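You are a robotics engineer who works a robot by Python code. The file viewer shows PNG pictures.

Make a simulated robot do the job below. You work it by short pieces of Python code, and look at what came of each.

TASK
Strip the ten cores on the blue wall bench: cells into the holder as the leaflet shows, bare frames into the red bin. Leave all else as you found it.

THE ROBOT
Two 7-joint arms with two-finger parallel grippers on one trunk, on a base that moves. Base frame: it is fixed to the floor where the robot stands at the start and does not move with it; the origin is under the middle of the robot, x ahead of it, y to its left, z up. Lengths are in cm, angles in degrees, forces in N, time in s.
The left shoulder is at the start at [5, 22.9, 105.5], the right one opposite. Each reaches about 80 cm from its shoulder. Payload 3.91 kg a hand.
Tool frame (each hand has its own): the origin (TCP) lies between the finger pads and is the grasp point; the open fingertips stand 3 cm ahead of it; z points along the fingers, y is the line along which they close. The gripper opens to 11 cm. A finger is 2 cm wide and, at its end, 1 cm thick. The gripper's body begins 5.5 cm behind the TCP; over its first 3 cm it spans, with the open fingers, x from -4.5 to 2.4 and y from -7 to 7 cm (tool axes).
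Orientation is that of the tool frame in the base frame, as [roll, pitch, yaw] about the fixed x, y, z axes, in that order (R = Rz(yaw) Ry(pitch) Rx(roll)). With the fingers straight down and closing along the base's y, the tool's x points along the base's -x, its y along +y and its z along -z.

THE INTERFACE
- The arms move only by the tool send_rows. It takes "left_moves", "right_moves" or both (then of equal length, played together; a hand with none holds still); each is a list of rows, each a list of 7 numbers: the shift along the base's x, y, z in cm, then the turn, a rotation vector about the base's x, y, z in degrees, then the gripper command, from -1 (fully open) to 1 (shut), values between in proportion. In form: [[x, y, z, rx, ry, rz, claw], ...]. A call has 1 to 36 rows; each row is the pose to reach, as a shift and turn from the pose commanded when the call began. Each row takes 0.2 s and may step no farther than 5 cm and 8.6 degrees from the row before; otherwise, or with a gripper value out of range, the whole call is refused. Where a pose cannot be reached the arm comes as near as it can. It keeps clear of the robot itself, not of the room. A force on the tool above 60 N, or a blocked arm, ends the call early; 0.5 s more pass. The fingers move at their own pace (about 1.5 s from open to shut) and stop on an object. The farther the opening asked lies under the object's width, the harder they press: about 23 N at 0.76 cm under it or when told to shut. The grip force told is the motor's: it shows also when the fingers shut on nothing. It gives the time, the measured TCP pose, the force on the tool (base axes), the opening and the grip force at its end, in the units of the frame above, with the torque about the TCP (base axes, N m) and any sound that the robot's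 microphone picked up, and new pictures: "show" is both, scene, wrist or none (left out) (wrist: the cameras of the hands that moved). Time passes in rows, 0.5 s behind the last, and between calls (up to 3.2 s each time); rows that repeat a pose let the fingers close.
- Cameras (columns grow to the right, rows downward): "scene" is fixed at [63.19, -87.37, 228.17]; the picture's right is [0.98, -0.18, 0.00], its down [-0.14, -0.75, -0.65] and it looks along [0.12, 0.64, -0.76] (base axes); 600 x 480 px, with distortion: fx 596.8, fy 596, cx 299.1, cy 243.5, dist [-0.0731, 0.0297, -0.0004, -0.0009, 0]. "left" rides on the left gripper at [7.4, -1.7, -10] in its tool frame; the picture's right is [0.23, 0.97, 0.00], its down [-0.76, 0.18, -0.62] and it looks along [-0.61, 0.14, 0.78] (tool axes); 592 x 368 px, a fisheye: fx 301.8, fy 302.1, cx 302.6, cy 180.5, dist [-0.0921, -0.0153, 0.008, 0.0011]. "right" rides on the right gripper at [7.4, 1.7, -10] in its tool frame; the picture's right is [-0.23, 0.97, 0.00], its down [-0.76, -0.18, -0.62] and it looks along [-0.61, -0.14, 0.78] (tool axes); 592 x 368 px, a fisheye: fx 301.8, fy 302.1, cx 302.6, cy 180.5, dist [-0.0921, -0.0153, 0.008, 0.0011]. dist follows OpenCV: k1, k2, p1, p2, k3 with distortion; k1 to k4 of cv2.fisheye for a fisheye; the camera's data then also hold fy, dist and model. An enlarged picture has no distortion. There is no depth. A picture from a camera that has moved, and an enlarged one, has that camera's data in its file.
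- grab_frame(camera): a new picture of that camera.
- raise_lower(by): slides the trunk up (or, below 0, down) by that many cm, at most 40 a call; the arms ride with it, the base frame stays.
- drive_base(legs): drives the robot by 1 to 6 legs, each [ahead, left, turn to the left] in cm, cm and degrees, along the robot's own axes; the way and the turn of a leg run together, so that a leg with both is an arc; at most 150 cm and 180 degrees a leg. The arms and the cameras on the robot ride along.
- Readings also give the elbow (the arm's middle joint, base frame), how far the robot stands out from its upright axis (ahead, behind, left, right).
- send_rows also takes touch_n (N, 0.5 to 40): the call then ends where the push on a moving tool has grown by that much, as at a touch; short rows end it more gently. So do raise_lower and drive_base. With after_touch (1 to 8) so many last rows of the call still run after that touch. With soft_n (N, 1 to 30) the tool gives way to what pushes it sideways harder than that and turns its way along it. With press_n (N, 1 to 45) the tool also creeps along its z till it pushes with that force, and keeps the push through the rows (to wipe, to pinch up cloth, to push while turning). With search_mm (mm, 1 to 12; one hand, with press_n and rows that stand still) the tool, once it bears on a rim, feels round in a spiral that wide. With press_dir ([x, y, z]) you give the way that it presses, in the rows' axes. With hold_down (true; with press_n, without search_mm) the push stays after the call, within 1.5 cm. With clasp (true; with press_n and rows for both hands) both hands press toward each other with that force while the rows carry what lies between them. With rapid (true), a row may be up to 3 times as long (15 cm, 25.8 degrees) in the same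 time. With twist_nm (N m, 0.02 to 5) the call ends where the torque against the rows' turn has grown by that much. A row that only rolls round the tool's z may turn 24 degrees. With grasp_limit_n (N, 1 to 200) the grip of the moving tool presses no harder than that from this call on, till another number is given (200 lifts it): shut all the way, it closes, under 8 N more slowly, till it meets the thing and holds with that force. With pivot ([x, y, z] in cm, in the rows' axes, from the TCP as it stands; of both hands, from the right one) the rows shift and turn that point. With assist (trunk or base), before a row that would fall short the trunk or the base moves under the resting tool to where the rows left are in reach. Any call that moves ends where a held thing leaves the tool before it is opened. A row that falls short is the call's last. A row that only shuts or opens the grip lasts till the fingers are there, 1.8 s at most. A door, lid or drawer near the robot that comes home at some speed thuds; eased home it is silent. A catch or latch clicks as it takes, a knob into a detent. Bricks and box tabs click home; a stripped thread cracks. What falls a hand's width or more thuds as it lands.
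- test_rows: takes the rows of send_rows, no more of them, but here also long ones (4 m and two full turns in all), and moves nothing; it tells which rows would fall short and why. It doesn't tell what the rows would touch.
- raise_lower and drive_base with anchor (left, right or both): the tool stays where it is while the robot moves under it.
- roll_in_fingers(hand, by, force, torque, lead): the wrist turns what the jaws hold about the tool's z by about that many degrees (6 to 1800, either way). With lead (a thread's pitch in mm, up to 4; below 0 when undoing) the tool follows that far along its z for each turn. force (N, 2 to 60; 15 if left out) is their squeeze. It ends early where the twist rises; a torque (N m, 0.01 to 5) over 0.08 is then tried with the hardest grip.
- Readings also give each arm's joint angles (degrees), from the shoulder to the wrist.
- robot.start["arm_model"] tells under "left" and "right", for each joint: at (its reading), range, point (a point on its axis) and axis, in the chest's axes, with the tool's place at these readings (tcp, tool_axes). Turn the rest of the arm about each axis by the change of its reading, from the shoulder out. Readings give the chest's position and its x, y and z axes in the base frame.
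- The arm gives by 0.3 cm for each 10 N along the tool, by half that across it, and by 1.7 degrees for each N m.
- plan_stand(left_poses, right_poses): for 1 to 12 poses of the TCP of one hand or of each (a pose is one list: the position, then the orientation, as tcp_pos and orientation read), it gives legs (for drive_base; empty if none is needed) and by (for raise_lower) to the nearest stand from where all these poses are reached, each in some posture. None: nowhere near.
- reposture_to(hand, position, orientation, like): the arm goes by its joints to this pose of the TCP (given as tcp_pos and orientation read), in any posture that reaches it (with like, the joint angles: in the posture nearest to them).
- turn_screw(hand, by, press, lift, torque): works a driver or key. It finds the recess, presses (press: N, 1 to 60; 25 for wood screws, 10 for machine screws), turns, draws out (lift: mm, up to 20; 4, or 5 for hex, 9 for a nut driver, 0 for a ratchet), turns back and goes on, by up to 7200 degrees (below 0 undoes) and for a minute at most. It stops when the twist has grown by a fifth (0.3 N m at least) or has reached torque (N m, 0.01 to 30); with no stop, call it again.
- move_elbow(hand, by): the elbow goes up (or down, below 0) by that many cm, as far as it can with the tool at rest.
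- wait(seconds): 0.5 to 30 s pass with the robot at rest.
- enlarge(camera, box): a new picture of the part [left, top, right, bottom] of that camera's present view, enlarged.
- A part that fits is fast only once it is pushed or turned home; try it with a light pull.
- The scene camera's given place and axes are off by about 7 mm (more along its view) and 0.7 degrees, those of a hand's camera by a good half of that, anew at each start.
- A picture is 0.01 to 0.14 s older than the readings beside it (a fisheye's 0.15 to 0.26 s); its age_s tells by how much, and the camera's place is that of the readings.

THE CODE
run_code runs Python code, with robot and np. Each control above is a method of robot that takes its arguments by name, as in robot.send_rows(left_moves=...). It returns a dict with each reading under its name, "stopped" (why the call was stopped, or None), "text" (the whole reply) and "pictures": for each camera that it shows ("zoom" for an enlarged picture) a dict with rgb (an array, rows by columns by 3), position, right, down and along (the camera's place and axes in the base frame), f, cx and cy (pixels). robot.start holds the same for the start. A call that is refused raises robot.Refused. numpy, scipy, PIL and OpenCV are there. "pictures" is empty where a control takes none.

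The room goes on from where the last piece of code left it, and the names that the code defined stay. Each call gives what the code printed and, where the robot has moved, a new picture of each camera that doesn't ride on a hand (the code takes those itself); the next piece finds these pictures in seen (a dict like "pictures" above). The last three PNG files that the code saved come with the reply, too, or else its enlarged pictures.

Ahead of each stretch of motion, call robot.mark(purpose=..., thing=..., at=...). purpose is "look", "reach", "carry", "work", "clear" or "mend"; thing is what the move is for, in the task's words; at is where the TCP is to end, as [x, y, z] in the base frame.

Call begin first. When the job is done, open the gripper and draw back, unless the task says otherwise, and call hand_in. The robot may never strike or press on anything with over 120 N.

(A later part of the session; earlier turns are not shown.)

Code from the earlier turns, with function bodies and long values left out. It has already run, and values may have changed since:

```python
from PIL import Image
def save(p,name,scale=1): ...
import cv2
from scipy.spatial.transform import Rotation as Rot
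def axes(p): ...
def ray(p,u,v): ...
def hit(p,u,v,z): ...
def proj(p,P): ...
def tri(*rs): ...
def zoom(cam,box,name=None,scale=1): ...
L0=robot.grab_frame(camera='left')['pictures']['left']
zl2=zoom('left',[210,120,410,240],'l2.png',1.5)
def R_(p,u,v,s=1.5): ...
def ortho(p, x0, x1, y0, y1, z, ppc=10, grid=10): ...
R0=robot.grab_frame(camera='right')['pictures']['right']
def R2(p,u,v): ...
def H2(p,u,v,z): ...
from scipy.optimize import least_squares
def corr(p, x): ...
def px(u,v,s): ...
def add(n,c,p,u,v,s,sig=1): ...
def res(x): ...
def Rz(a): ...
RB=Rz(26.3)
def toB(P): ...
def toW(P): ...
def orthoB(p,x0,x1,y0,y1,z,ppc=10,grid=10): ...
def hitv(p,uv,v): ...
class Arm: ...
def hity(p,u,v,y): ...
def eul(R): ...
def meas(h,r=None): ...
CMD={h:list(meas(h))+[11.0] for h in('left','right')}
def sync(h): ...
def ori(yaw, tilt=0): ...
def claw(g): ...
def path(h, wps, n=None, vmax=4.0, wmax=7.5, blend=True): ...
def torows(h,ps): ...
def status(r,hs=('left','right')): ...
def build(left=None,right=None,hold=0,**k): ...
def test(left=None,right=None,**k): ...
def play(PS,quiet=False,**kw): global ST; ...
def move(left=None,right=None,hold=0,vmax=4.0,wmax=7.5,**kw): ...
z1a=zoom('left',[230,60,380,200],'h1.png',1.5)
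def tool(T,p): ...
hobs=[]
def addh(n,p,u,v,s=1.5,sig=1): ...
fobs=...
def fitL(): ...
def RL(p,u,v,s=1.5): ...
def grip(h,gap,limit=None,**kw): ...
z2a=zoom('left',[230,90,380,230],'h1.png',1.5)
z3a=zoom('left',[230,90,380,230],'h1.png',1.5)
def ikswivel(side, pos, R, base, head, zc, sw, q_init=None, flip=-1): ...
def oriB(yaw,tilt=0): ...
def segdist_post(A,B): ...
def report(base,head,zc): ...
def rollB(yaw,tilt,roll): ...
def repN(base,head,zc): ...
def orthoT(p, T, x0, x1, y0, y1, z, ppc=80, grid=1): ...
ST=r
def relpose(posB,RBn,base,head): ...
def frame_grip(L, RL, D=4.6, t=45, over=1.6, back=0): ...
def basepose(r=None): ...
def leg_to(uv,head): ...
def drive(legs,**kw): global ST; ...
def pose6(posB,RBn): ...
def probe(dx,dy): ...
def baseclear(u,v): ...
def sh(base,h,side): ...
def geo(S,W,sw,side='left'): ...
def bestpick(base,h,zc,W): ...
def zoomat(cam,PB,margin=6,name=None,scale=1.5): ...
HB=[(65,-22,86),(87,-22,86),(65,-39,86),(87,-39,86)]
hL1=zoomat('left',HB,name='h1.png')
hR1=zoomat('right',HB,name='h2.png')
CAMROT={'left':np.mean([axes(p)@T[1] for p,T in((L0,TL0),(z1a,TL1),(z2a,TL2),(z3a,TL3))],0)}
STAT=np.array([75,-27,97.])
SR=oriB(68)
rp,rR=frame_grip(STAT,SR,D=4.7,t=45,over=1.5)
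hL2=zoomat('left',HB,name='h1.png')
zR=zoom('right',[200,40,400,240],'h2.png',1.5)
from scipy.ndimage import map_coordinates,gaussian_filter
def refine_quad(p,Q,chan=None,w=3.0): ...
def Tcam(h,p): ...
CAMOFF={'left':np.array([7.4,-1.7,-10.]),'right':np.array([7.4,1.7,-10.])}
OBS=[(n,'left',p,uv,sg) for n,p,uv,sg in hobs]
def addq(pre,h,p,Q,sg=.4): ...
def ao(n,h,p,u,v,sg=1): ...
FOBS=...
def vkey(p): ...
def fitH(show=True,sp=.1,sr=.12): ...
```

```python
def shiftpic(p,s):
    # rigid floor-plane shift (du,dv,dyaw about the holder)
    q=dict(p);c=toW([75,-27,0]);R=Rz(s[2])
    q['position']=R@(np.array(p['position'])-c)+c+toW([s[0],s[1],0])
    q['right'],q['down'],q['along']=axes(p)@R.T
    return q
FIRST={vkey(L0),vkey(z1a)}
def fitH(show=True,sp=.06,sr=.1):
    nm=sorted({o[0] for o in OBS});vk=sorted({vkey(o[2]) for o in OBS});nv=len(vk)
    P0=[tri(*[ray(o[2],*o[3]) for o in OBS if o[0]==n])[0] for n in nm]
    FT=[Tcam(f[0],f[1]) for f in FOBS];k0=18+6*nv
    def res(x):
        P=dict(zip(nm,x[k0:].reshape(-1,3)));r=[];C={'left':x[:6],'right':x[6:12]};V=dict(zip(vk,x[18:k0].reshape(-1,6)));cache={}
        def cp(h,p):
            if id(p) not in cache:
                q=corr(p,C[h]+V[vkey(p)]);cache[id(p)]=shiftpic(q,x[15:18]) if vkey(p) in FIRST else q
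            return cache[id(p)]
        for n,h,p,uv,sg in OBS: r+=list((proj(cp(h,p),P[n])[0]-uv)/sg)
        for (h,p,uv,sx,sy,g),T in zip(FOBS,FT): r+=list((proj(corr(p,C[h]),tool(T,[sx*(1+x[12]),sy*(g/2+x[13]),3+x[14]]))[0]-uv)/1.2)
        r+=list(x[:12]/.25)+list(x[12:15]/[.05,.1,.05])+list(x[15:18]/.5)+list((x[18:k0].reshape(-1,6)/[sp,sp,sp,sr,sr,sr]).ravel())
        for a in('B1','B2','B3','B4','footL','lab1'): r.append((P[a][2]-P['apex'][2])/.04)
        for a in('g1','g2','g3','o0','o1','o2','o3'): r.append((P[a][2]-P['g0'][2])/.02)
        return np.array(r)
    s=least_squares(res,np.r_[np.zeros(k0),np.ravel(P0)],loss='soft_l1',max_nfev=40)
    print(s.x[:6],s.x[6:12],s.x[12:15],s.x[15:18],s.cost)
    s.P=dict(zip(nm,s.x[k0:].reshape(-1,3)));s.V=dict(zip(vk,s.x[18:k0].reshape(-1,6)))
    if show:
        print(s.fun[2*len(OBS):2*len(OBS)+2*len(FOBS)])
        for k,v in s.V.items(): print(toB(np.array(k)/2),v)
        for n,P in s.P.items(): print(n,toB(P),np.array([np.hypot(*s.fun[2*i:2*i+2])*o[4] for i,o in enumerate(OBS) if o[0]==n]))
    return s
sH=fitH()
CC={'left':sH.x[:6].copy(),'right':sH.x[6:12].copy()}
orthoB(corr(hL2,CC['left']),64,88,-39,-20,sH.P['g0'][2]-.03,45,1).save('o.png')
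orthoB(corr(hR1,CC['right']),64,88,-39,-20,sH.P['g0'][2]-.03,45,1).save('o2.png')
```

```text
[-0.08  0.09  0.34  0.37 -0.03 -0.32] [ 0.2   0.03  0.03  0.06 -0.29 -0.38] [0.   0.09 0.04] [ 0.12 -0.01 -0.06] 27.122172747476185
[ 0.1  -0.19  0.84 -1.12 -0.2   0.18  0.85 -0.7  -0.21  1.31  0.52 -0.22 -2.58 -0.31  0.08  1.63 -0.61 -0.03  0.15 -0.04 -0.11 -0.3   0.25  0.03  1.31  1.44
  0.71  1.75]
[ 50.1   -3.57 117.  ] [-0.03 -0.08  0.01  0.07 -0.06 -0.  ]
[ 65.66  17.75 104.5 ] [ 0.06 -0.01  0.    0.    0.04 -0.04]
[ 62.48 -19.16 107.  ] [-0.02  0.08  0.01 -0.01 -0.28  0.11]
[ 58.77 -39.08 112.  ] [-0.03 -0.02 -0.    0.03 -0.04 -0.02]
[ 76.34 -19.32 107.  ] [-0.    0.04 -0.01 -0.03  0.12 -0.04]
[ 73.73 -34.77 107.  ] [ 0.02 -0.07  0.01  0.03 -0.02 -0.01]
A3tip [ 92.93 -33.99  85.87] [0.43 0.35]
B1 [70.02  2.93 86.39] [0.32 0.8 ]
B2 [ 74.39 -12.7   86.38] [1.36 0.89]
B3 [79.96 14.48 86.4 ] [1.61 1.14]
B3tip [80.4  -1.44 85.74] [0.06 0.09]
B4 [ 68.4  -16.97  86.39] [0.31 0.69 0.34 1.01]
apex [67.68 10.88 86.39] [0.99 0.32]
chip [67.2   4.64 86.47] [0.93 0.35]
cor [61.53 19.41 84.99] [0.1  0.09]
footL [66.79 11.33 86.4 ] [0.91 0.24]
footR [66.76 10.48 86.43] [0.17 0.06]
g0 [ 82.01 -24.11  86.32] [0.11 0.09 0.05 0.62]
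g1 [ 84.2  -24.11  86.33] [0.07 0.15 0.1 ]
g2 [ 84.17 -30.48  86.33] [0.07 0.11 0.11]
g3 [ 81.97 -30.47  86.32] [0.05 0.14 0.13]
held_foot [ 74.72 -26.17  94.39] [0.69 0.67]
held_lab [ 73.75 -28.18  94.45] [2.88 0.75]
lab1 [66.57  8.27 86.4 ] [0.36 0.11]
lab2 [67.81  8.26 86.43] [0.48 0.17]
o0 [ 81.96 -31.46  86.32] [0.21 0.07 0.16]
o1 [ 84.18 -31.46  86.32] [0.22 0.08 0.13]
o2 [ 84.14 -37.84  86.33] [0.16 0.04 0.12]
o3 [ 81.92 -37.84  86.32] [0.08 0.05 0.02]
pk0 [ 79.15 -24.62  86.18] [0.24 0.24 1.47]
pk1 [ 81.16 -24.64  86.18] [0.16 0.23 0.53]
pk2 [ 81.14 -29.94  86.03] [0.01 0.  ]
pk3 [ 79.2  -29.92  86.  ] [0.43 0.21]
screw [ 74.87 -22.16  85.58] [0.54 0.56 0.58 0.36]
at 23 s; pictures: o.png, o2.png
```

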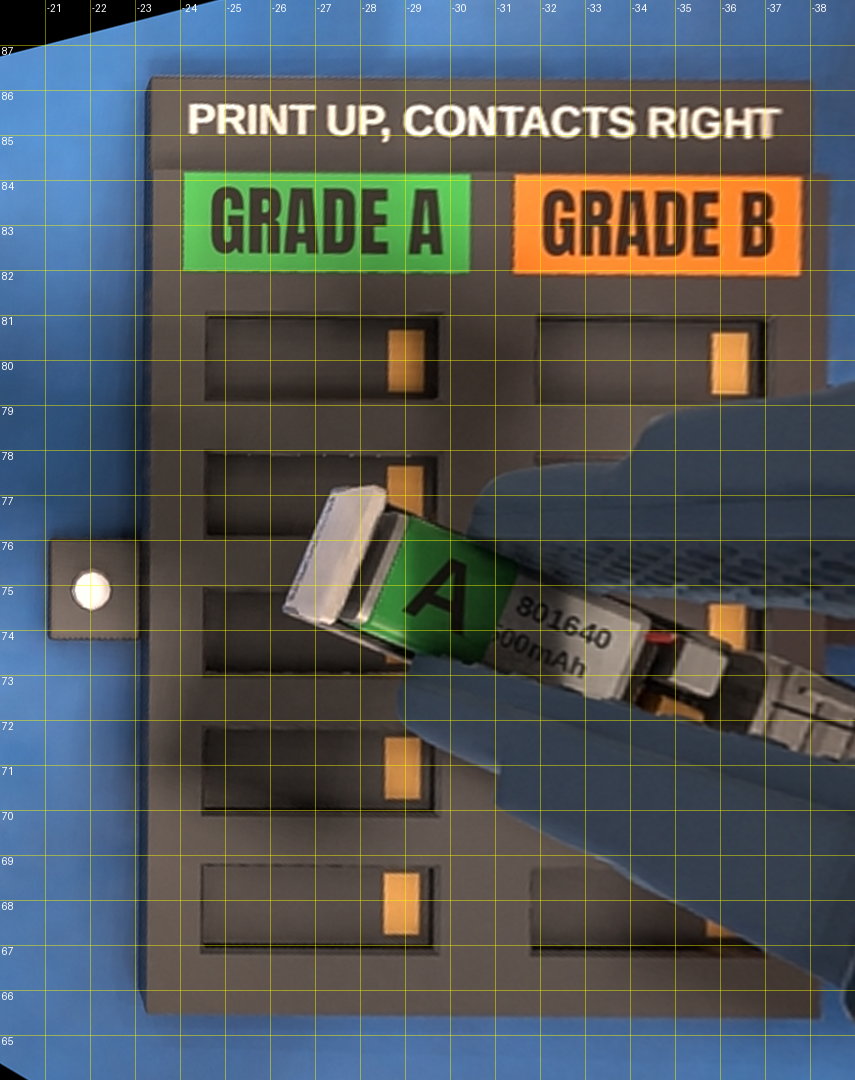

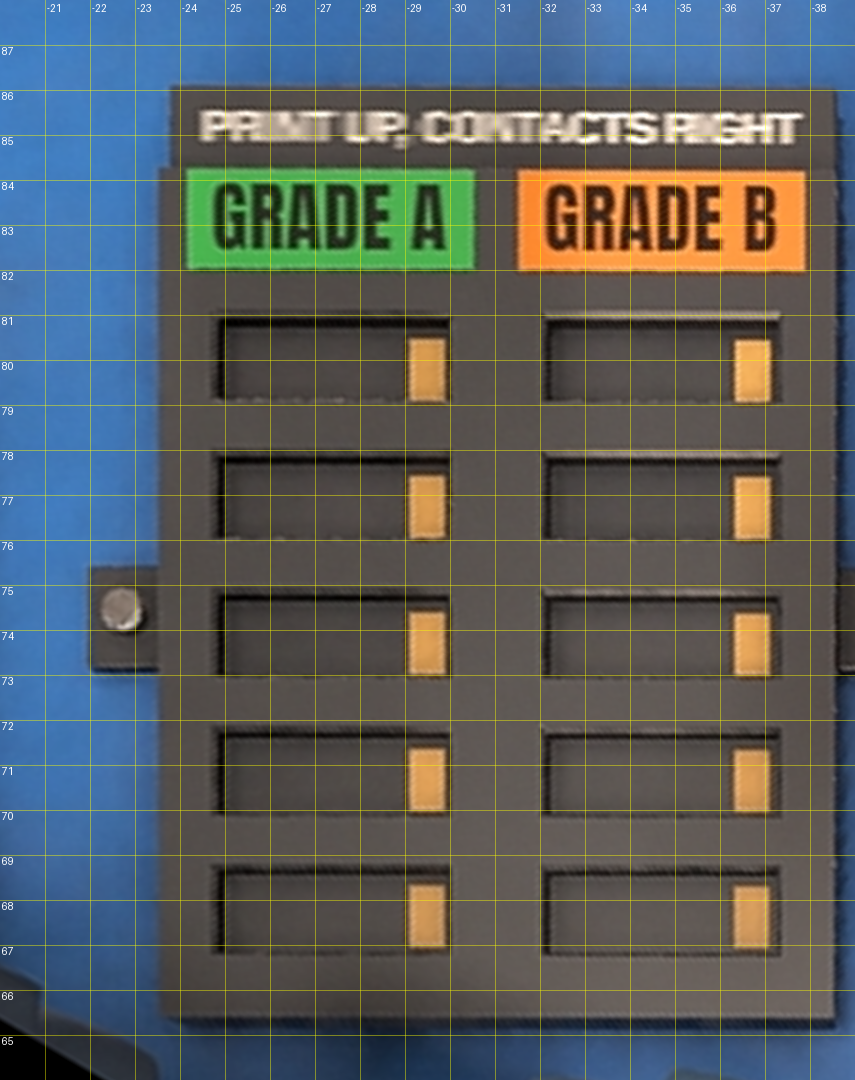

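```python
zRc=corr(zR,CC['right']);TR=Tcam('right',zR);TLs=Tcam('left',hL2)
def inT(T,P): return T[1].T@(np.array(P)-T[0])
for n,q in [('chip',(423,557)),('plate',(443,707)),('lab',(380,264))]:
    P=hit(zRc,*px(*q,1.5),94.45);print(n,'in right',inT(TR,P),'in left',inT(TLs,P))
print('foot in left',inT(TLs,sH.P['held_foot']),inT(TLs,sH.P['held_lab']))
print(toB(TR[0]),toB(CMD['right'][0]),toB(TLs[0]),toB(CMD['left'][0]))
```

```text
chip in right [ 0.2  -0.25  0.75] in left [-5.26  0.02  2.66]
plate in right [-1.03 -0.29 -0.47] in left [-6.99  0.    2.67]
lab in right [ 2.72 -0.23  3.26] in left [-1.7   0.02  2.66]
foot in left [ 0.62 -0.42  2.71] [-1.6  -0.55  2.65]
[ 72.88 -32.5   94.84] [ 72.84 -32.34  94.99] [ 74.87 -26.9   97.1 ] [ 75. -27.  97.]
at 23 s; pictures: none, as the robot has not moved
```

```python
p,R,_=CMD['right'];p2=p-0.25*R[:,1]
robot.mark(purpose='reach',thing='frame of the first A core',at=list(map(float,p2)))
play({'right':[(p2,R,2.8),(p2,R,0),(p2,R,0)],'left':[(CMD['left'][0],CMD['left'][1],0)]*3},grasp_limit_n=200)
print(ST['text'])
```

```text
t 23.9 stopped: None
right tcpB [ 72.88 -32.27  94.88] xB [0.26 0.66 0.71] zB [ 0.27  0.65 -0.71] gap 1.93 gf 22.6 FB [ 0.31 -0.27 -0.7 ] TB [ 0.01 -0.05  0.  ] 
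   elbowB [ 39.12 -54.01 108.6 ] q [71.6, 60.5, -76.4, 107.3, -63.5, 61.1, -56.1]
left tcpB [ 75.01 -26.96  97.05] xB [ 0.38  0.93 -0.  ] zB [-0. -0. -1.] gap 1.56 gf 18.5 FB [ 0.31 -0.27  0.  ] TB [0.03 0.02 0.03] 
   elbowB [ 80.43   2.56 115.56] q [93.7, -2.3, -89.8, 78.0, 93.6, -90.8, -7.5]
time_s: 23.9
left_tcp_pos: [79.19, 9.06, 97.05]
left_orientation: [-180.0, 0.1, 94.1]
left_wrist_force: [0.4, -0.1, 0.0]
left_mean force: [0.12, 0.4, 0.03]
left_wrist_torque: [0.02, 0.03, 0.03]
left_finger_gap: 1.56
left_gripper_force: 18.5
left_joint angles: [93.7, -2.3, -89.8, 78.0, 93.6, -90.8, -7.5]
left_elbow: [70.97, 37.93, 115.56]
right_tcp_pos: [79.63, 3.36, 94.88]
right_orientation: [179.8, -44.9, 94.5]
right_wrist_force: [0.4, -0.1, -0.7]
right_mean force: [-0.28, -0.2, 0.16]
right_wrist_torque: [0.03, -0.04, 0.0]
right_finger_gap: 1.93
right_gripper_force: 22.6
right_joint angles: [71.6, 60.5, -76.4, 107.3, -63.5, 61.1, -56.1]
right_elbow: [59.0, -31.09, 108.6]
left joints allow a turn about the tool's z of: [160.0, -180.0]
right joints allow a turn about the tool's z of: [260.0, -120.0]
trunk travel left (down, up): [-35.5, 14.8]
robot x, y, heading: [35.98, 17.11, 1.9]
stands out: [49.0, 29.5, 29.5, 55.6]
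chest position: [36.09, 17.16, 113.47]
chest axes: [[0.9994, 0.0344, 0.0], [-0.0344, 0.9994, 0.0], [0.0, 0.0, 1.0]]
at 24 s; pictures: scene
```

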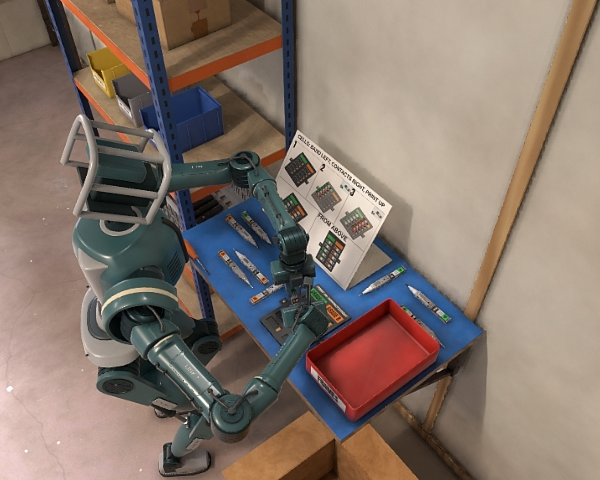

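```python
p,R,_=CMD['left'];PL0=p.copy()
robot.mark(purpose='work',thing='pull the cell out of its frame',at=list(map(float,p+[0,0,.8])))
r=play({'left':[(p+[0,0,z],R,0) for z in (.1,.25,.45,.65,.8)]},grasp_limit_n=200,touch_n=16)
print(r['text'])
zR2=zoom('right',[200,40,400,240],'h2.png',1.5)
z4a=zoom('left',[230,90,380,230],'h1.png',1.5)
```

```text
t 25.2 stopped: None
left tcpB [ 74.94 -26.92  97.52] xB [0.38 0.93 0.01] zB [ 0.  0. -1.] gap 1.56 gf 18.6 FB [ 1.16  1.21 -7.  ] TB [ 0.1  -0.07  0.  ] 
   elbowB [ 80.78   2.39 115.76] q [94.1, -2.5, -89.5, 77.6, 93.8, -91.4, -7.6]
time_s: 25.2
left_tcp_pos: [79.11, 9.07, 97.52]
left_orientation: [180.0, -0.3, 94.1]
left_wrist_force: [0.5, 1.6, -7.0]
left_wrist_torque: [0.12, -0.02, 0.0]
left_finger_gap: 1.56
left_gripper_force: 18.6
left_joint angles: [94.1, -2.5, -89.5, 77.6, 93.8, -91.4, -7.6]
left_elbow: [71.36, 37.93, 115.76]
right_tcp_pos: [79.52, 3.34, 95.38]
right_orientation: [179.6, -45.6, 94.7]
right_wrist_force: [-0.2, -1.8, 8.1]
right_wrist_torque: [0.29, 0.04, 0.01]
right_finger_gap: 1.93
right_gripper_force: 23.4
right_joint angles: [71.5, 60.7, -75.9, 107.2, -62.7, 61.1, -56.7]
right_elbow: [58.67, -30.88, 108.91]
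left joints allow a turn about the tool's z of: [160.0, -180.0]
trunk travel left (down, up): [-35.5, 14.8]
robot x, y, heading: [35.98, 17.11, 1.9]
stands out: [49.1, 29.5, 29.5, 55.7]
chest position: [36.09, 17.16, 113.47]
chest axes: [[0.9994, 0.0344, 0.0], [-0.0344, 0.9994, 0.0], [0.0, 0.0, 1.0]]
at 25 s; pictures: scene, h2.png, h1.png
```

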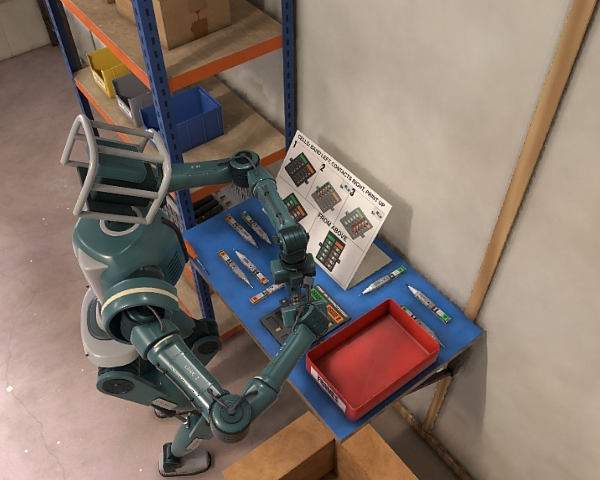

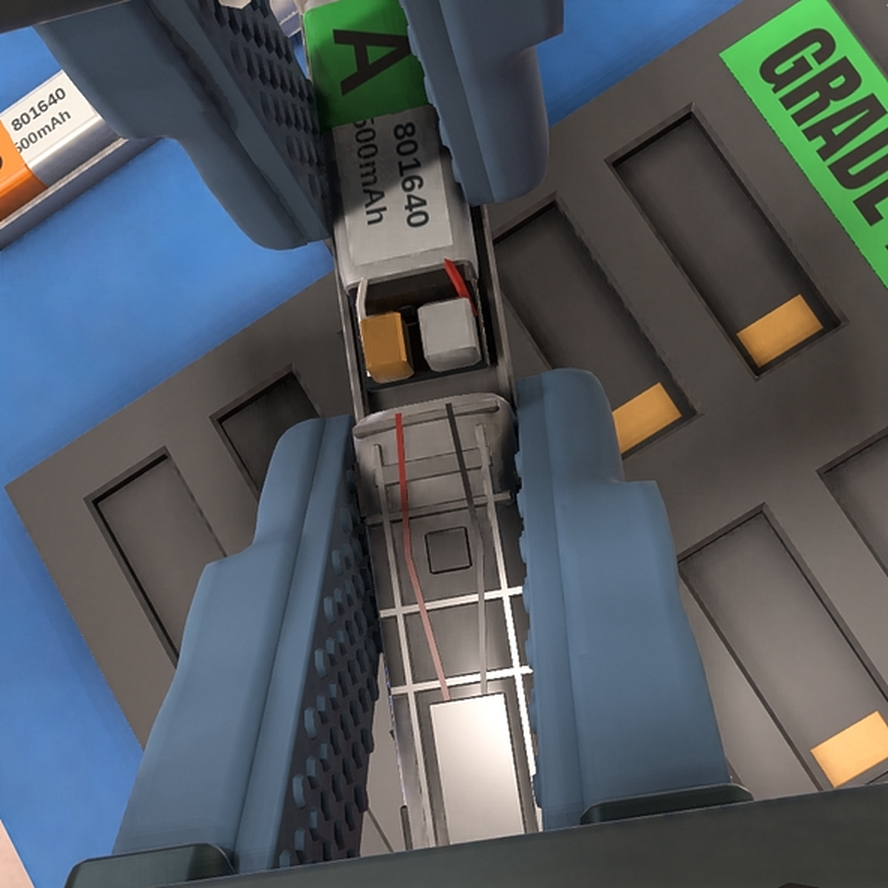

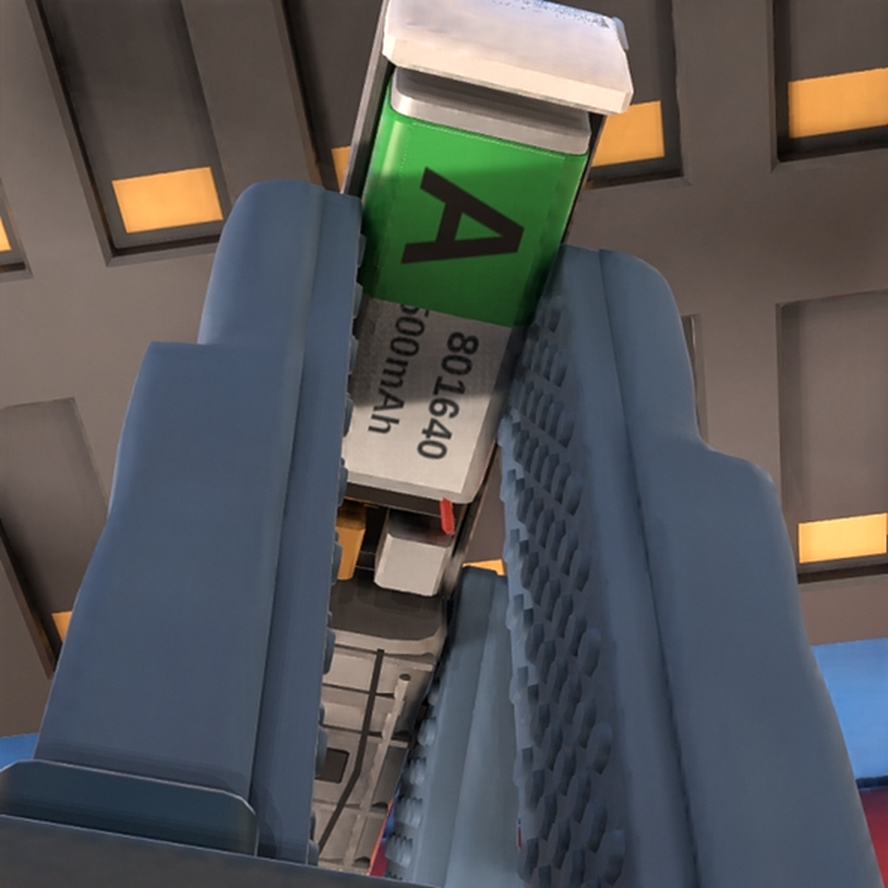

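```python
p,R,_=CMD['left']
robot.mark(purpose='work',thing='pull the cell out of its frame',at=list(map(float,p+[0,0,.7])))
r=play({'left':[(p+[0,0,z],R,0) for z in (.15,.35,.55,.7)]},touch_n=9)
status(r,['right']);print([l for l in r['text'].split('\n') if ':' not in l or not l.startswith(('left','right'))])
zR2=zoom('right',[200,40,400,240],'h2.png',1.5)
z4a=zoom('left',[230,90,380,230],'h1.png',1.5)
```

```text
t 26.5 stopped: None
left tcpB [ 75.18 -27.12  98.18] xB [0.38 0.93 0.  ] zB [-0.  0. -1.] gap 1.56 gf 18.5 FB [ 0.45  0.   -9.7 ] TB [ 0.09 -0.05  0.05] 
   elbowB [ 80.63   2.48 116.1 ] q [94.6, -2.7, -88.9, 77.1, 94.3, -92.1, -8.0]
t 26.5 stopped: None
right tcpB [ 72.93 -32.44  95.46] xB [0.26 0.64 0.72] zB [ 0.28  0.66 -0.69] gap 1.98 gf 23.3 FB [-0.49 -0.09  9.8 ] TB [ 0.42 -0.19 -0.02] 
   elbowB [ 39.   -53.83 108.45] q [71.4, 60.8, -75.8, 107.2, -62.5, 60.9, -56.8]
['time_s: 26.5', 'trunk travel left (down, up): [-35.5, 14.8]', 'robot x, y, heading: [35.98, 17.11, 1.9]', 'stands out: [49.1, 29.5, 29.5, 55.7]', 'chest position: [36.1, 17.16, 113.47]', 'chest axes: [[0.9994, 0.0344, -0.0001], [-0.0344, 0.9994, 0.0], [0.0001, 0.0, 1.0]]']
at 27 s; pictures: scene, h2.png, h1.png
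```

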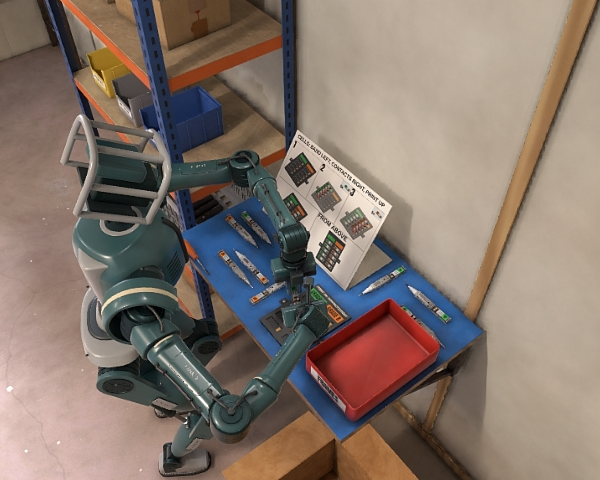

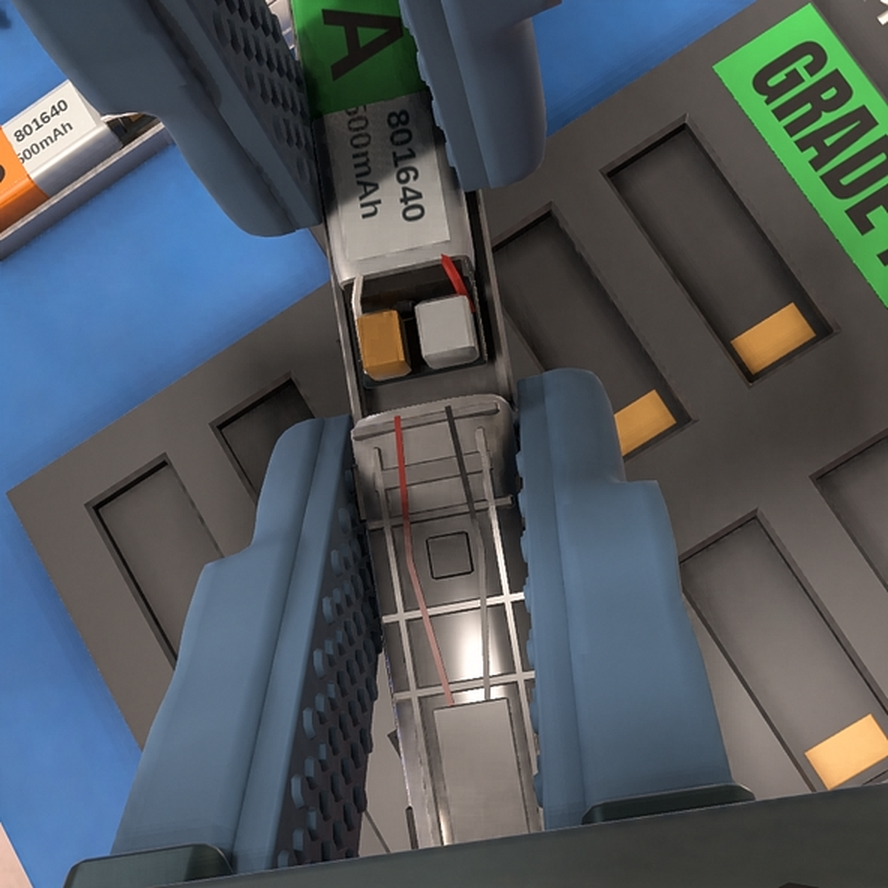

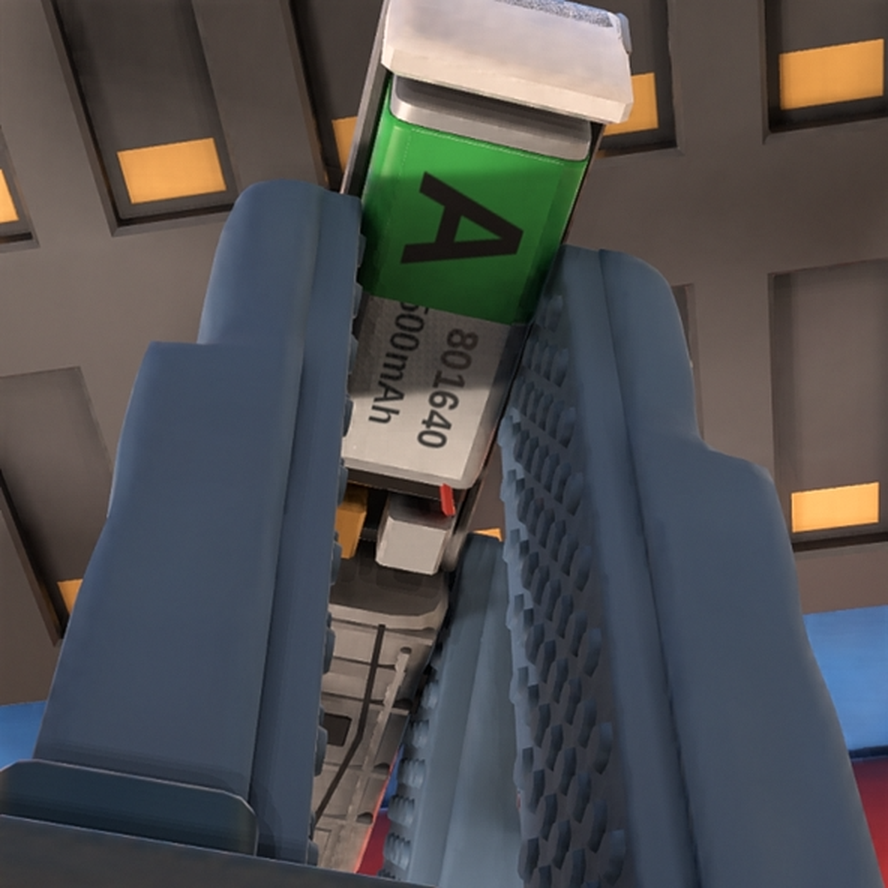

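```python
p,R,_=CMD['left']
robot.mark(purpose='mend',thing='ease the pull on the cell before gripping the frame closer',at=list(map(float,p-[0,0,.95])))
r=play({'left':[(p-[0,0,z],R,0) for z in (.3,.7,.95)]});status(r,['right'])
zR3=zoom('right',[230,40,370,200],'h2.png',1.5)
z5a=zoom('left',[230,90,380,230],'h1.png',1.5)
# cell template: frame C on the top face, origin at band edge, x to band end, z down
def sample(p,T,X,Y,img=None):
    uv=proj(p,T[0]+np.c_[X.ravel(),Y.ravel(),np.zeros(X.size)]@T[1].T).astype(np.float32)
    return cv2.remap(p['rgb'] if img is None else img,uv[:,0].reshape(X.shape),uv[:,1].reshape(X.shape),cv2.INTER_CUBIC,borderMode=cv2.BORDER_REPLICATE)
z1c=shiftpic(corr(z1a,CC['left']+sH.V[vkey(z1a)]),sH.x[15:18])
TA=(toW([67.2,10.09,86.41]),ori(90))
orthoT(z1c,TA,-4.5,3,-1.5,1.5,0,140).save('o.png')
```

```text
t 27.6 stopped: None
left tcpB [ 75.09 -27.09  97.59] xB [ 0.38  0.93 -0.01] zB [-0.01 -0.01 -1.  ] gap 1.56 gf 18.1 FB [-2.42  1.42  1.3 ] TB [-0.1   0.13 -0.03] 
   elbowB [ 80.84   2.73 115.51] q [93.8, -2.3, -89.0, 77.5, 93.8, -91.3, -8.1]
t 27.6 stopped: None
right tcpB [ 72.81 -32.29  94.99] xB [0.27 0.65 0.71] zB [ 0.27  0.65 -0.71] gap 1.97 gf 23.4 FB [ 3.23 -2.27 -1.3 ] TB [ 0.08 -0.06 -0.19] 
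   elbowB [ 38.96 -53.81 108.71] q [71.4, 60.5, -76.4, 107.2, -63.5, 60.8, -56.1]
at 28 s; pictures: scene, h2.png, h1.png, o.png
```

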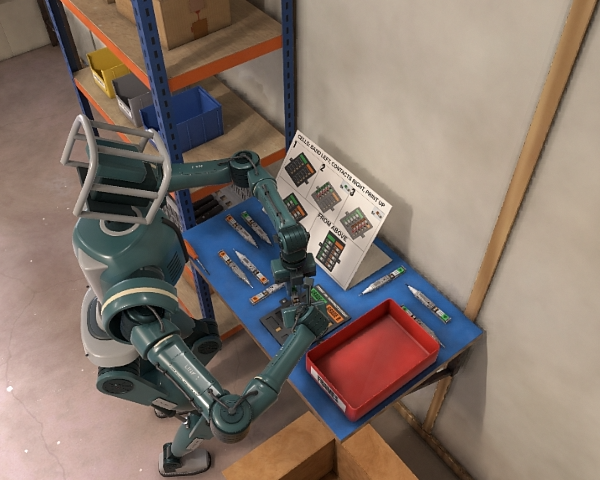

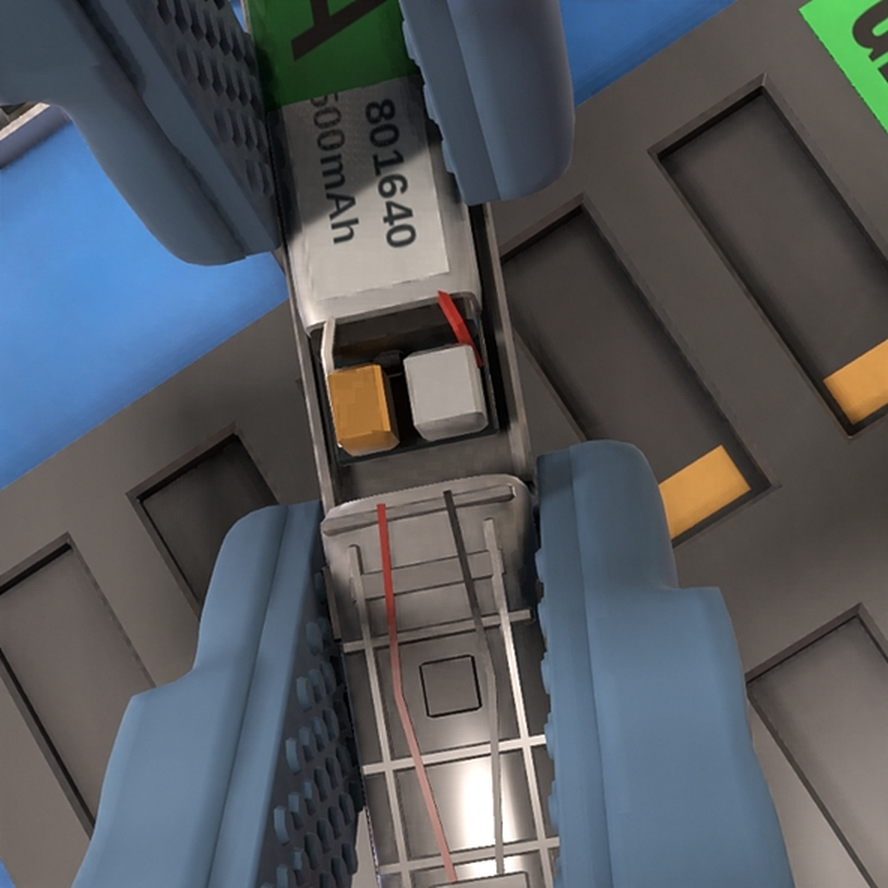

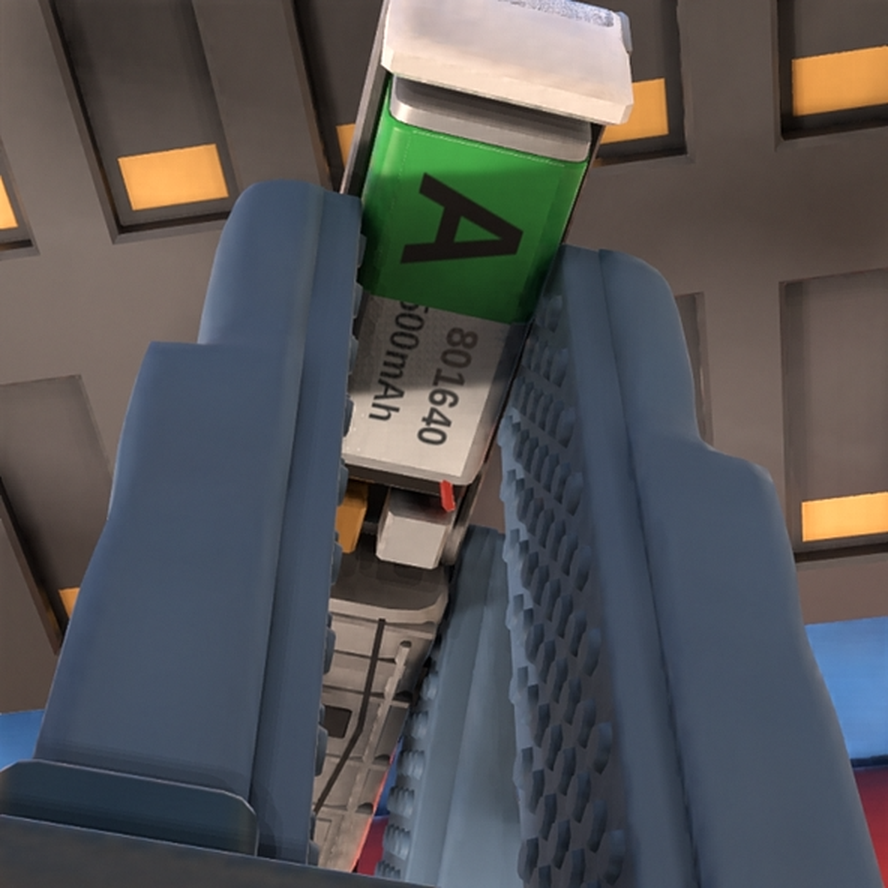

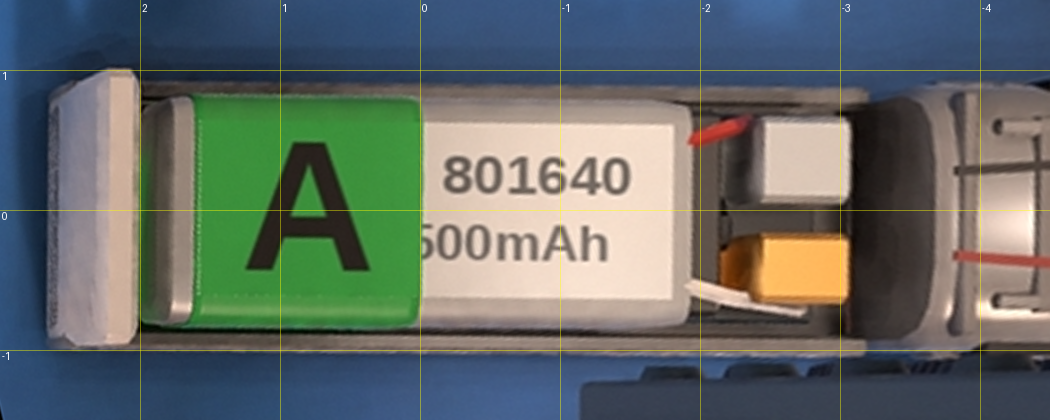

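```python
from scipy.optimize import minimize
PPC=50
gx=np.arange(1.75,-2.0,-1/PPC);gy=np.arange(.8,-.8,-1/PPC);GX,GY=np.meshgrid(gx,gy)
def feat(im,s=1.0):
    v=np.log(im.astype(np.float32).max(2)+8)
    a=cv2.GaussianBlur(v,(0,0),s)-cv2.GaussianBlur(v,(0,0),s*3+3)
    return a/np.sqrt(cv2.GaussianBlur(a*a,(0,0),14)+.002)
TPL={'A':sample(z1c,TA,GX,GY)}
def masks(y0=-.52,x1=1.45,x0=-1.7):
    return (GY>y0)&(GY<.56)&(GX<x1)&(GX>x0)
def applyx(T,x):
    return T[0]+T[1]@x[:3],T[1]@Rot.from_rotvec(np.radians(x[3:6])).as_matrix()
def fitcell(pics,T0,kind='A',free=(0,1,2,3,4,5),mask=None,search=0,show=None):
    m=masks() if mask is None else mask
    free=list(free)
    if search:
        X2,Y2=np.meshgrid(np.arange(gx[0]+search,gx[-1]-search,-1/PPC),np.arange(gy[0]+search,gy[-1]-search,-1/PPC))
        best=None;tp=feat(TPL[kind],2)[12:-12,12:-12]
        for a in np.arange(-8,8.1,2):
            T1=applyx(T0,np.array([0,0,0,0,0,a]));c=cv2.matchTemplate(feat(sample(pics[0],T1,X2,Y2),2),tp,cv2.TM_CCOEFF_NORMED)
            _,mx,_,(j,i)=cv2.minMaxLoc(c)
            if best is None or mx>best[0]: best=(mx,applyx(T1,np.array([X2[0,j]-gx[12],Y2[i,0]-gy[12],0,0,0,0])))
        T0=best[1]
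    x=np.zeros(6)
    for s in (3,1.2):
        tp=feat(TPL[kind],s)
        def res(y):
            x[free]=y;T=applyx(T0,x)
            return np.concatenate([(feat(sample(p,T,GX,GY),s)-tp)[m][::2] for p in pics])
        def jac(y):
            J=[]
            for i,k in enumerate(free):
                e=np.zeros(len(free));e[i]=[.012,.012,.04,.8,.8,.4][k];J.append((res(y+e)-res(y-e))/(2*e[i]))
            return np.array(J).T
        r=least_squares(res,x[free].copy(),jac=jac,loss='soft_l1',f_scale=.4,max_nfev=25);x[free]=r.x
    T=applyx(T0,x)
    ncc=[float(np.corrcoef(feat(sample(p,T,GX,GY),1.2)[m],tp[m])[0,1]) for p in pics]
    if show:
        ims=[orthoT(p,T,-6,3,-1.6,1.6,0,110) for p in pics];Image.fromarray(np.vstack([np.array(i) for i in ims])).save(show)
    return T,np.round(ncc,2)
def relT(Th,T):
    return Th[1].T@(T[0]-Th[0]),Rot.from_matrix(Th[1].T@T[1]).as_rotvec(degrees=True)
def cc(h,p): return corr(p,CC[h])
def inhand(p,kind='A',free=(0,1,2,4,5),show=None,x0=(.5,0,2.6)):
    Th=Tcam('left',p);T,n=fitcell([cc('left',p)],(tool(Th,x0),Th[1]),kind,free,masks(-.35),search=.5,show=show)
    return relT(Th,T),n,T
for p in (z2a,z3a,hL2,z4a,z5a): print(*inhand(p)[:2])
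Tl=inhand(z5a)[2]
T,n=fitcell([cc('right',zR3)],Tl,mask=masks(x1=.7),search=.5,free=(0,1,2,4,5));print(relT(Tcam('left',z5a),T),n)
T,n=fitcell([cc('right',zR)],inhand(hL2)[2],mask=masks(x1=1.2),search=.5,free=(0,1,2,4,5),show='o.png');print(relT(Tcam('left',hL2),T),n)
```

```text
(array([0.25, 0.  , 2.84]), array([ 0.  , -1.06, -0.12])) [0.99]
(array([0.24, 0.  , 2.85]), array([ 0.  , -1.23, -0.12])) [0.98]
(array([ 0.27, -0.01,  2.8 ]), array([-0.  , -0.65, -0.25])) [0.96]
(array([0.12, 0.03, 3.12]), array([-0.  ,  2.99, -0.26])) [0.95]
(array([0.17, 0.01, 3.02]), array([-0.  ,  5.06, -0.36])) [0.96]
(array([0.23, 0.01, 3.06]), array([ 0.01,  8.95, -0.51])) [0.9]
(array([ 0.4 , -0.08,  3.08]), array([ 0.01,  3.57, -0.6 ])) [0.88]
at 28 s; pictures: o.png
```

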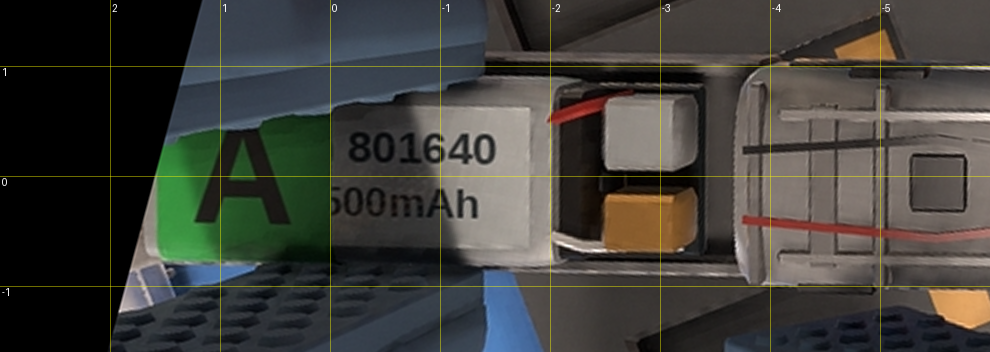

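```python
KS=0.988
TPL['A']=sample(z1c,TA,GX/KS,GY/KS-0.02)
print(*inhand(z2a)[:2],*inhand(z5a)[:2])
def Ry(a): return Rot.from_euler('y',a,degrees=True).as_matrix()
def right_for(Tc,xc=-3.5,t=48,over=1.8,back=0,dy=0):
    c=tool(Tc,[xc,dy,0.6]);R=Tc[1]@Ry(t)
    return c+R[:,2]*(over-3-back),R
def left_for(Tc,x0=-0.5,depth=0.58,up=0):
    return tool(Tc,[x0,0,depth-3-up]),Tc[1]
pl,Rl,_=CMD['left']
Tc=(pl+Rl@np.array([.33,0,2.68]),Rl@Ry(6.2))
pr,Rr=right_for(Tc,dy=-0.15)
print(toB(pr),toB(CMD['right'][0]),inT(CMD['right'],pr))
test(right=[(None,None,2.8),(pr,Rr,2.8)]);
```

```text
(array([ 0.35, -0.04,  2.65]), array([ 0.  , -0.78, -0.15])) [0.99] (array([ 0.26, -0.03,  2.85]), array([-0.  ,  5.13, -0.37])) [0.95]
[ 73.34 -30.71  94.6 ] [ 72.61 -32.25  94.99] [0.93 0.1  1.48]
5 rows: every row is in reach
at 28 s; pictures: scene
```

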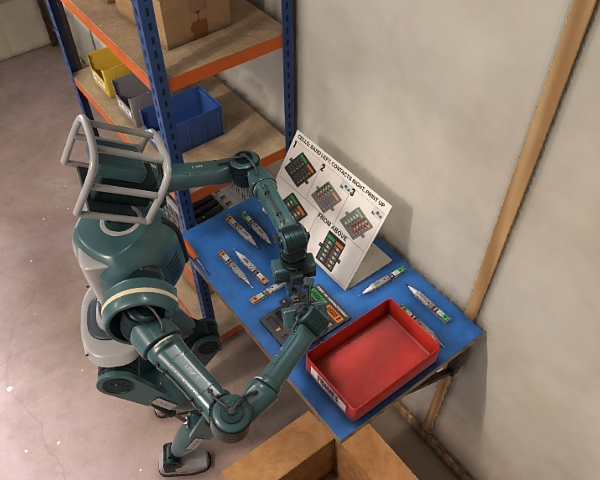

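```python
def regrip_rows(h,gap,wps,**k):
    p,R,g=CMD[h];CMD[h][2]=gap
    ps=[(p,R,gap)]+path(h,wps,**k)[0];CMD[h][2]=g
    return ps
robot.mark(purpose='mend',thing='grip the frame closer to the cell',at=list(map(float,pr)))
play({'right':regrip_rows('right',2.8,[(pr,Rr,None)],vmax=1.5,wmax=5)})
zR4=zoom('right',[220,60,380,240],'h2.png',1.5)
z6a=zoom('left',[230,90,380,230],'h1.png',1.5)
zoom('scene',[265,280,325,335],'h3.png',1.5);
```

```text
t 29.7 stopped: None
right tcpB [ 73.41 -30.77  94.71] xB [0.22 0.54 0.81] zB [ 0.31  0.75 -0.59] gap 2.76 gf 0.1 FB [-0.09 -0.63 -0.4 ] TB [-0.01  0.04 -0.02] 
   elbowB [ 39.1  -53.39 107.43] q [66.5, 59.9, -75.0, 105.9, -56.1, 55.4, -63.8]
at 30 s; pictures: scene, h2.png, h1.png, h3.png
```

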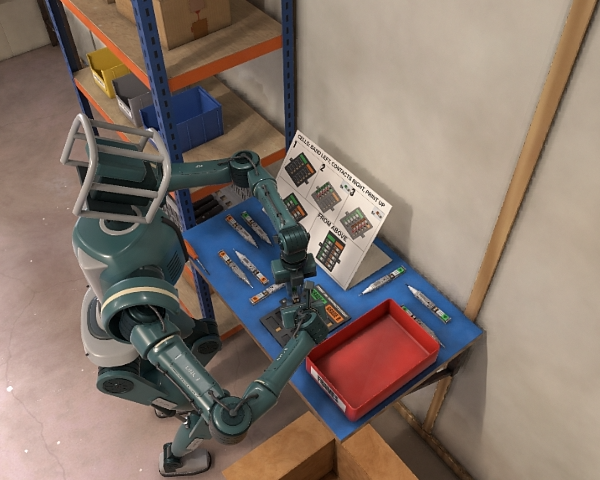

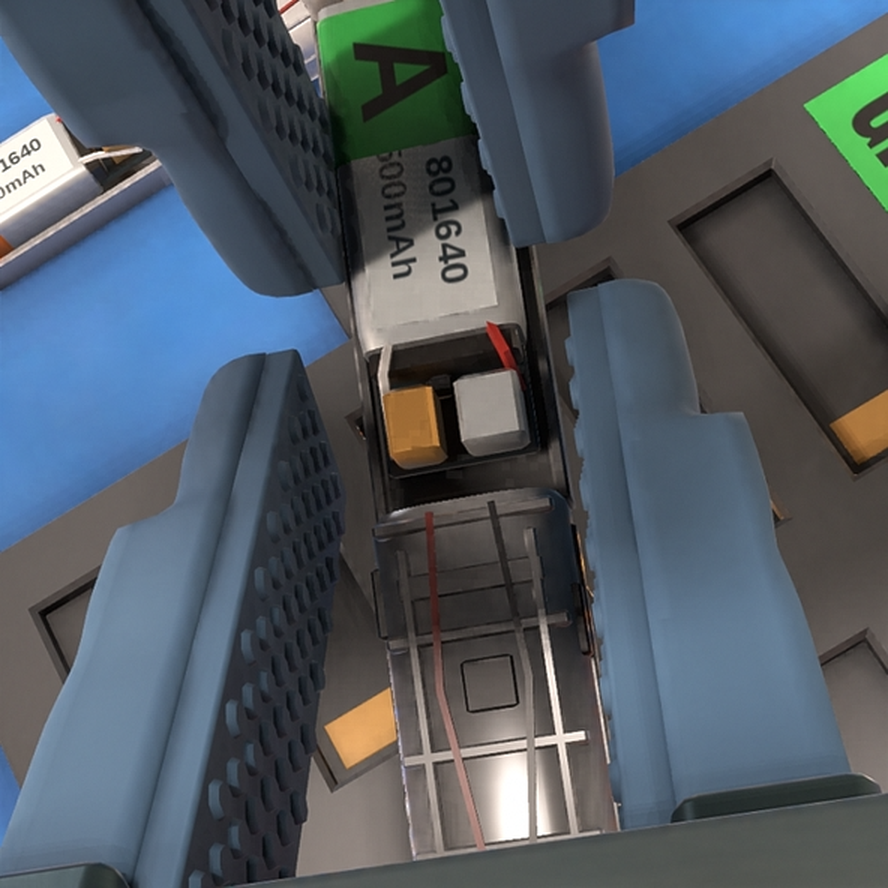

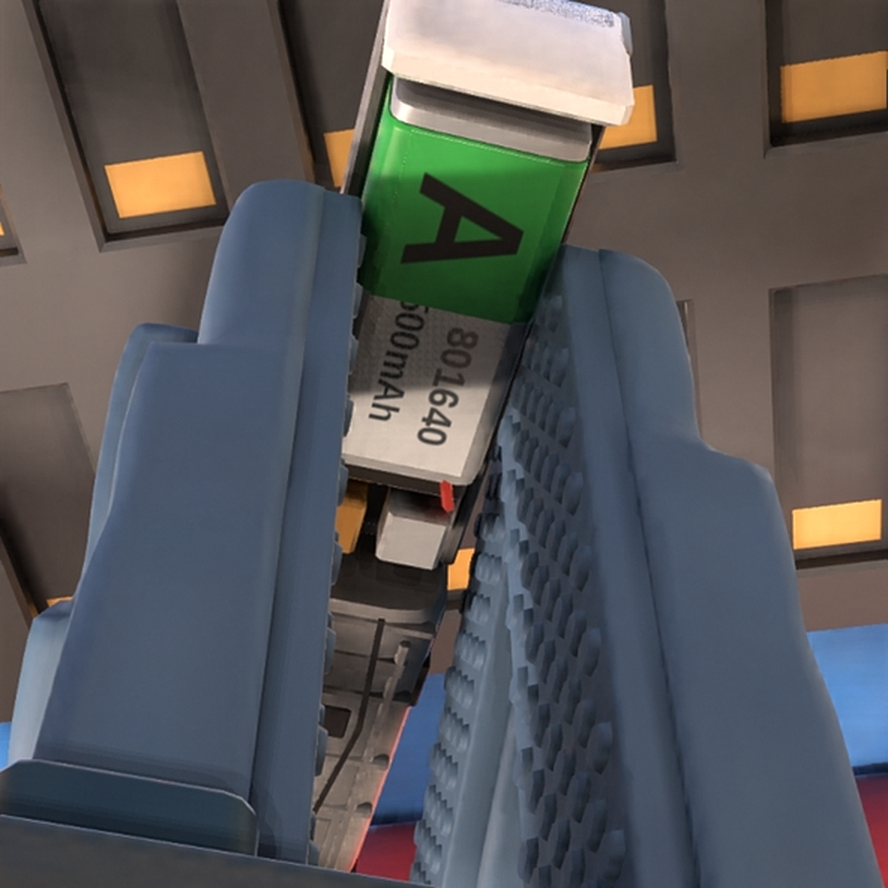

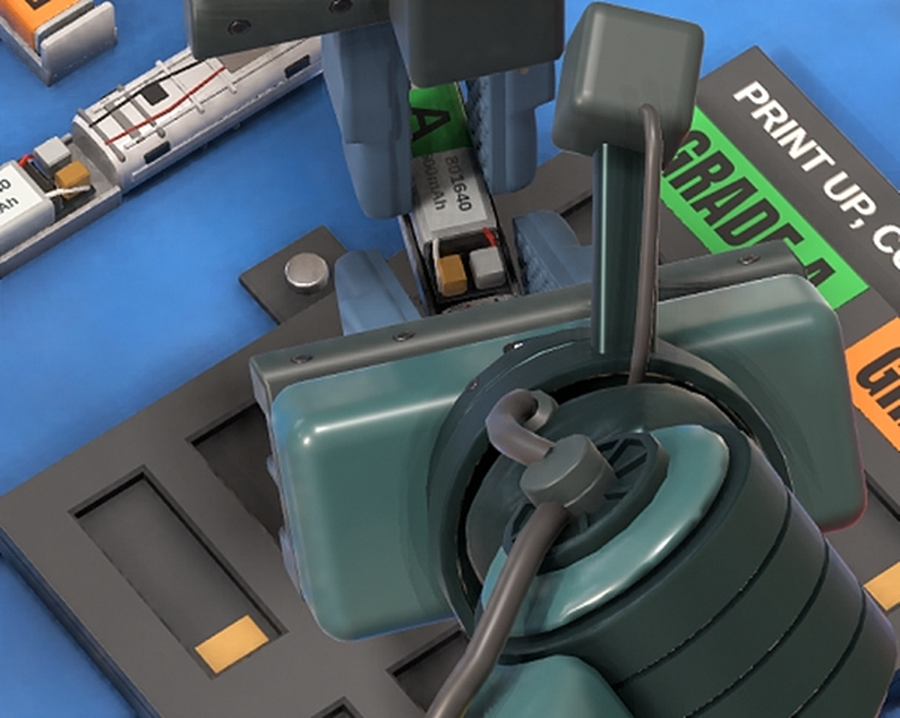

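```python
def cell_in_right(p,Tguess,kind='A',x1=1.2,show=None):
    T,n=fitcell([cc('right',p)],Tguess,kind,mask=masks(x1=x1),search=.5,free=(0,1,2,4,5),show=show)
    return relT(Tcam('right',p),T),n,T
a=cell_in_right(zR3,inhand(z5a)[2],x1=.7);print(a[:2])
b=cell_in_right(zR4,inhand(z6a)[2]);print(b[:2])
dy=b[0][0][1]-a[0][0][1];print('dy',dy)
p,R,_=CMD['right'];p2=p+dy*R[:,1]
play({'right':[(p2,R,2.6),(p2,R,0)]},grasp_limit_n=200);status(ST,['left'])
```

```text
((array([ 4.27, -0.01,  4.32]), array([  0.5 , -36.54,  -0.12])), array([0.91]))
((array([2.71, 0.18, 3.46]), array([  0.05, -45.56,   0.07])), array([0.92]))
dy 0.18985931552154778
t 30.7 stopped: None
right tcpB [ 73.47 -30.82  94.59] xB [0.22 0.54 0.81] zB [ 0.31  0.75 -0.59] gap 1.94 gf 22.6 FB [ 0.04  0.09 -0.2 ] TB [ 0.01  0.02 -0.04] 
   elbowB [ 38.89 -53.64 107.27] q [66.5, 59.8, -74.9, 105.6, -56.0, 55.5, -63.9]
t 30.7 stopped: None
left tcpB [ 75.12 -27.02  97.49] xB [ 0.38  0.93 -0.  ] zB [-0. -0. -1.] gap 1.56 gf 18.1 FB [-0.9   1.11  0.4 ] TB [0.04 0.   0.02] 
   elbowB [ 80.47   2.81 115.74] q [93.6, -2.5, -89.4, 77.3, 93.4, -91.2, -8.0]
at 31 s; pictures: scene
```

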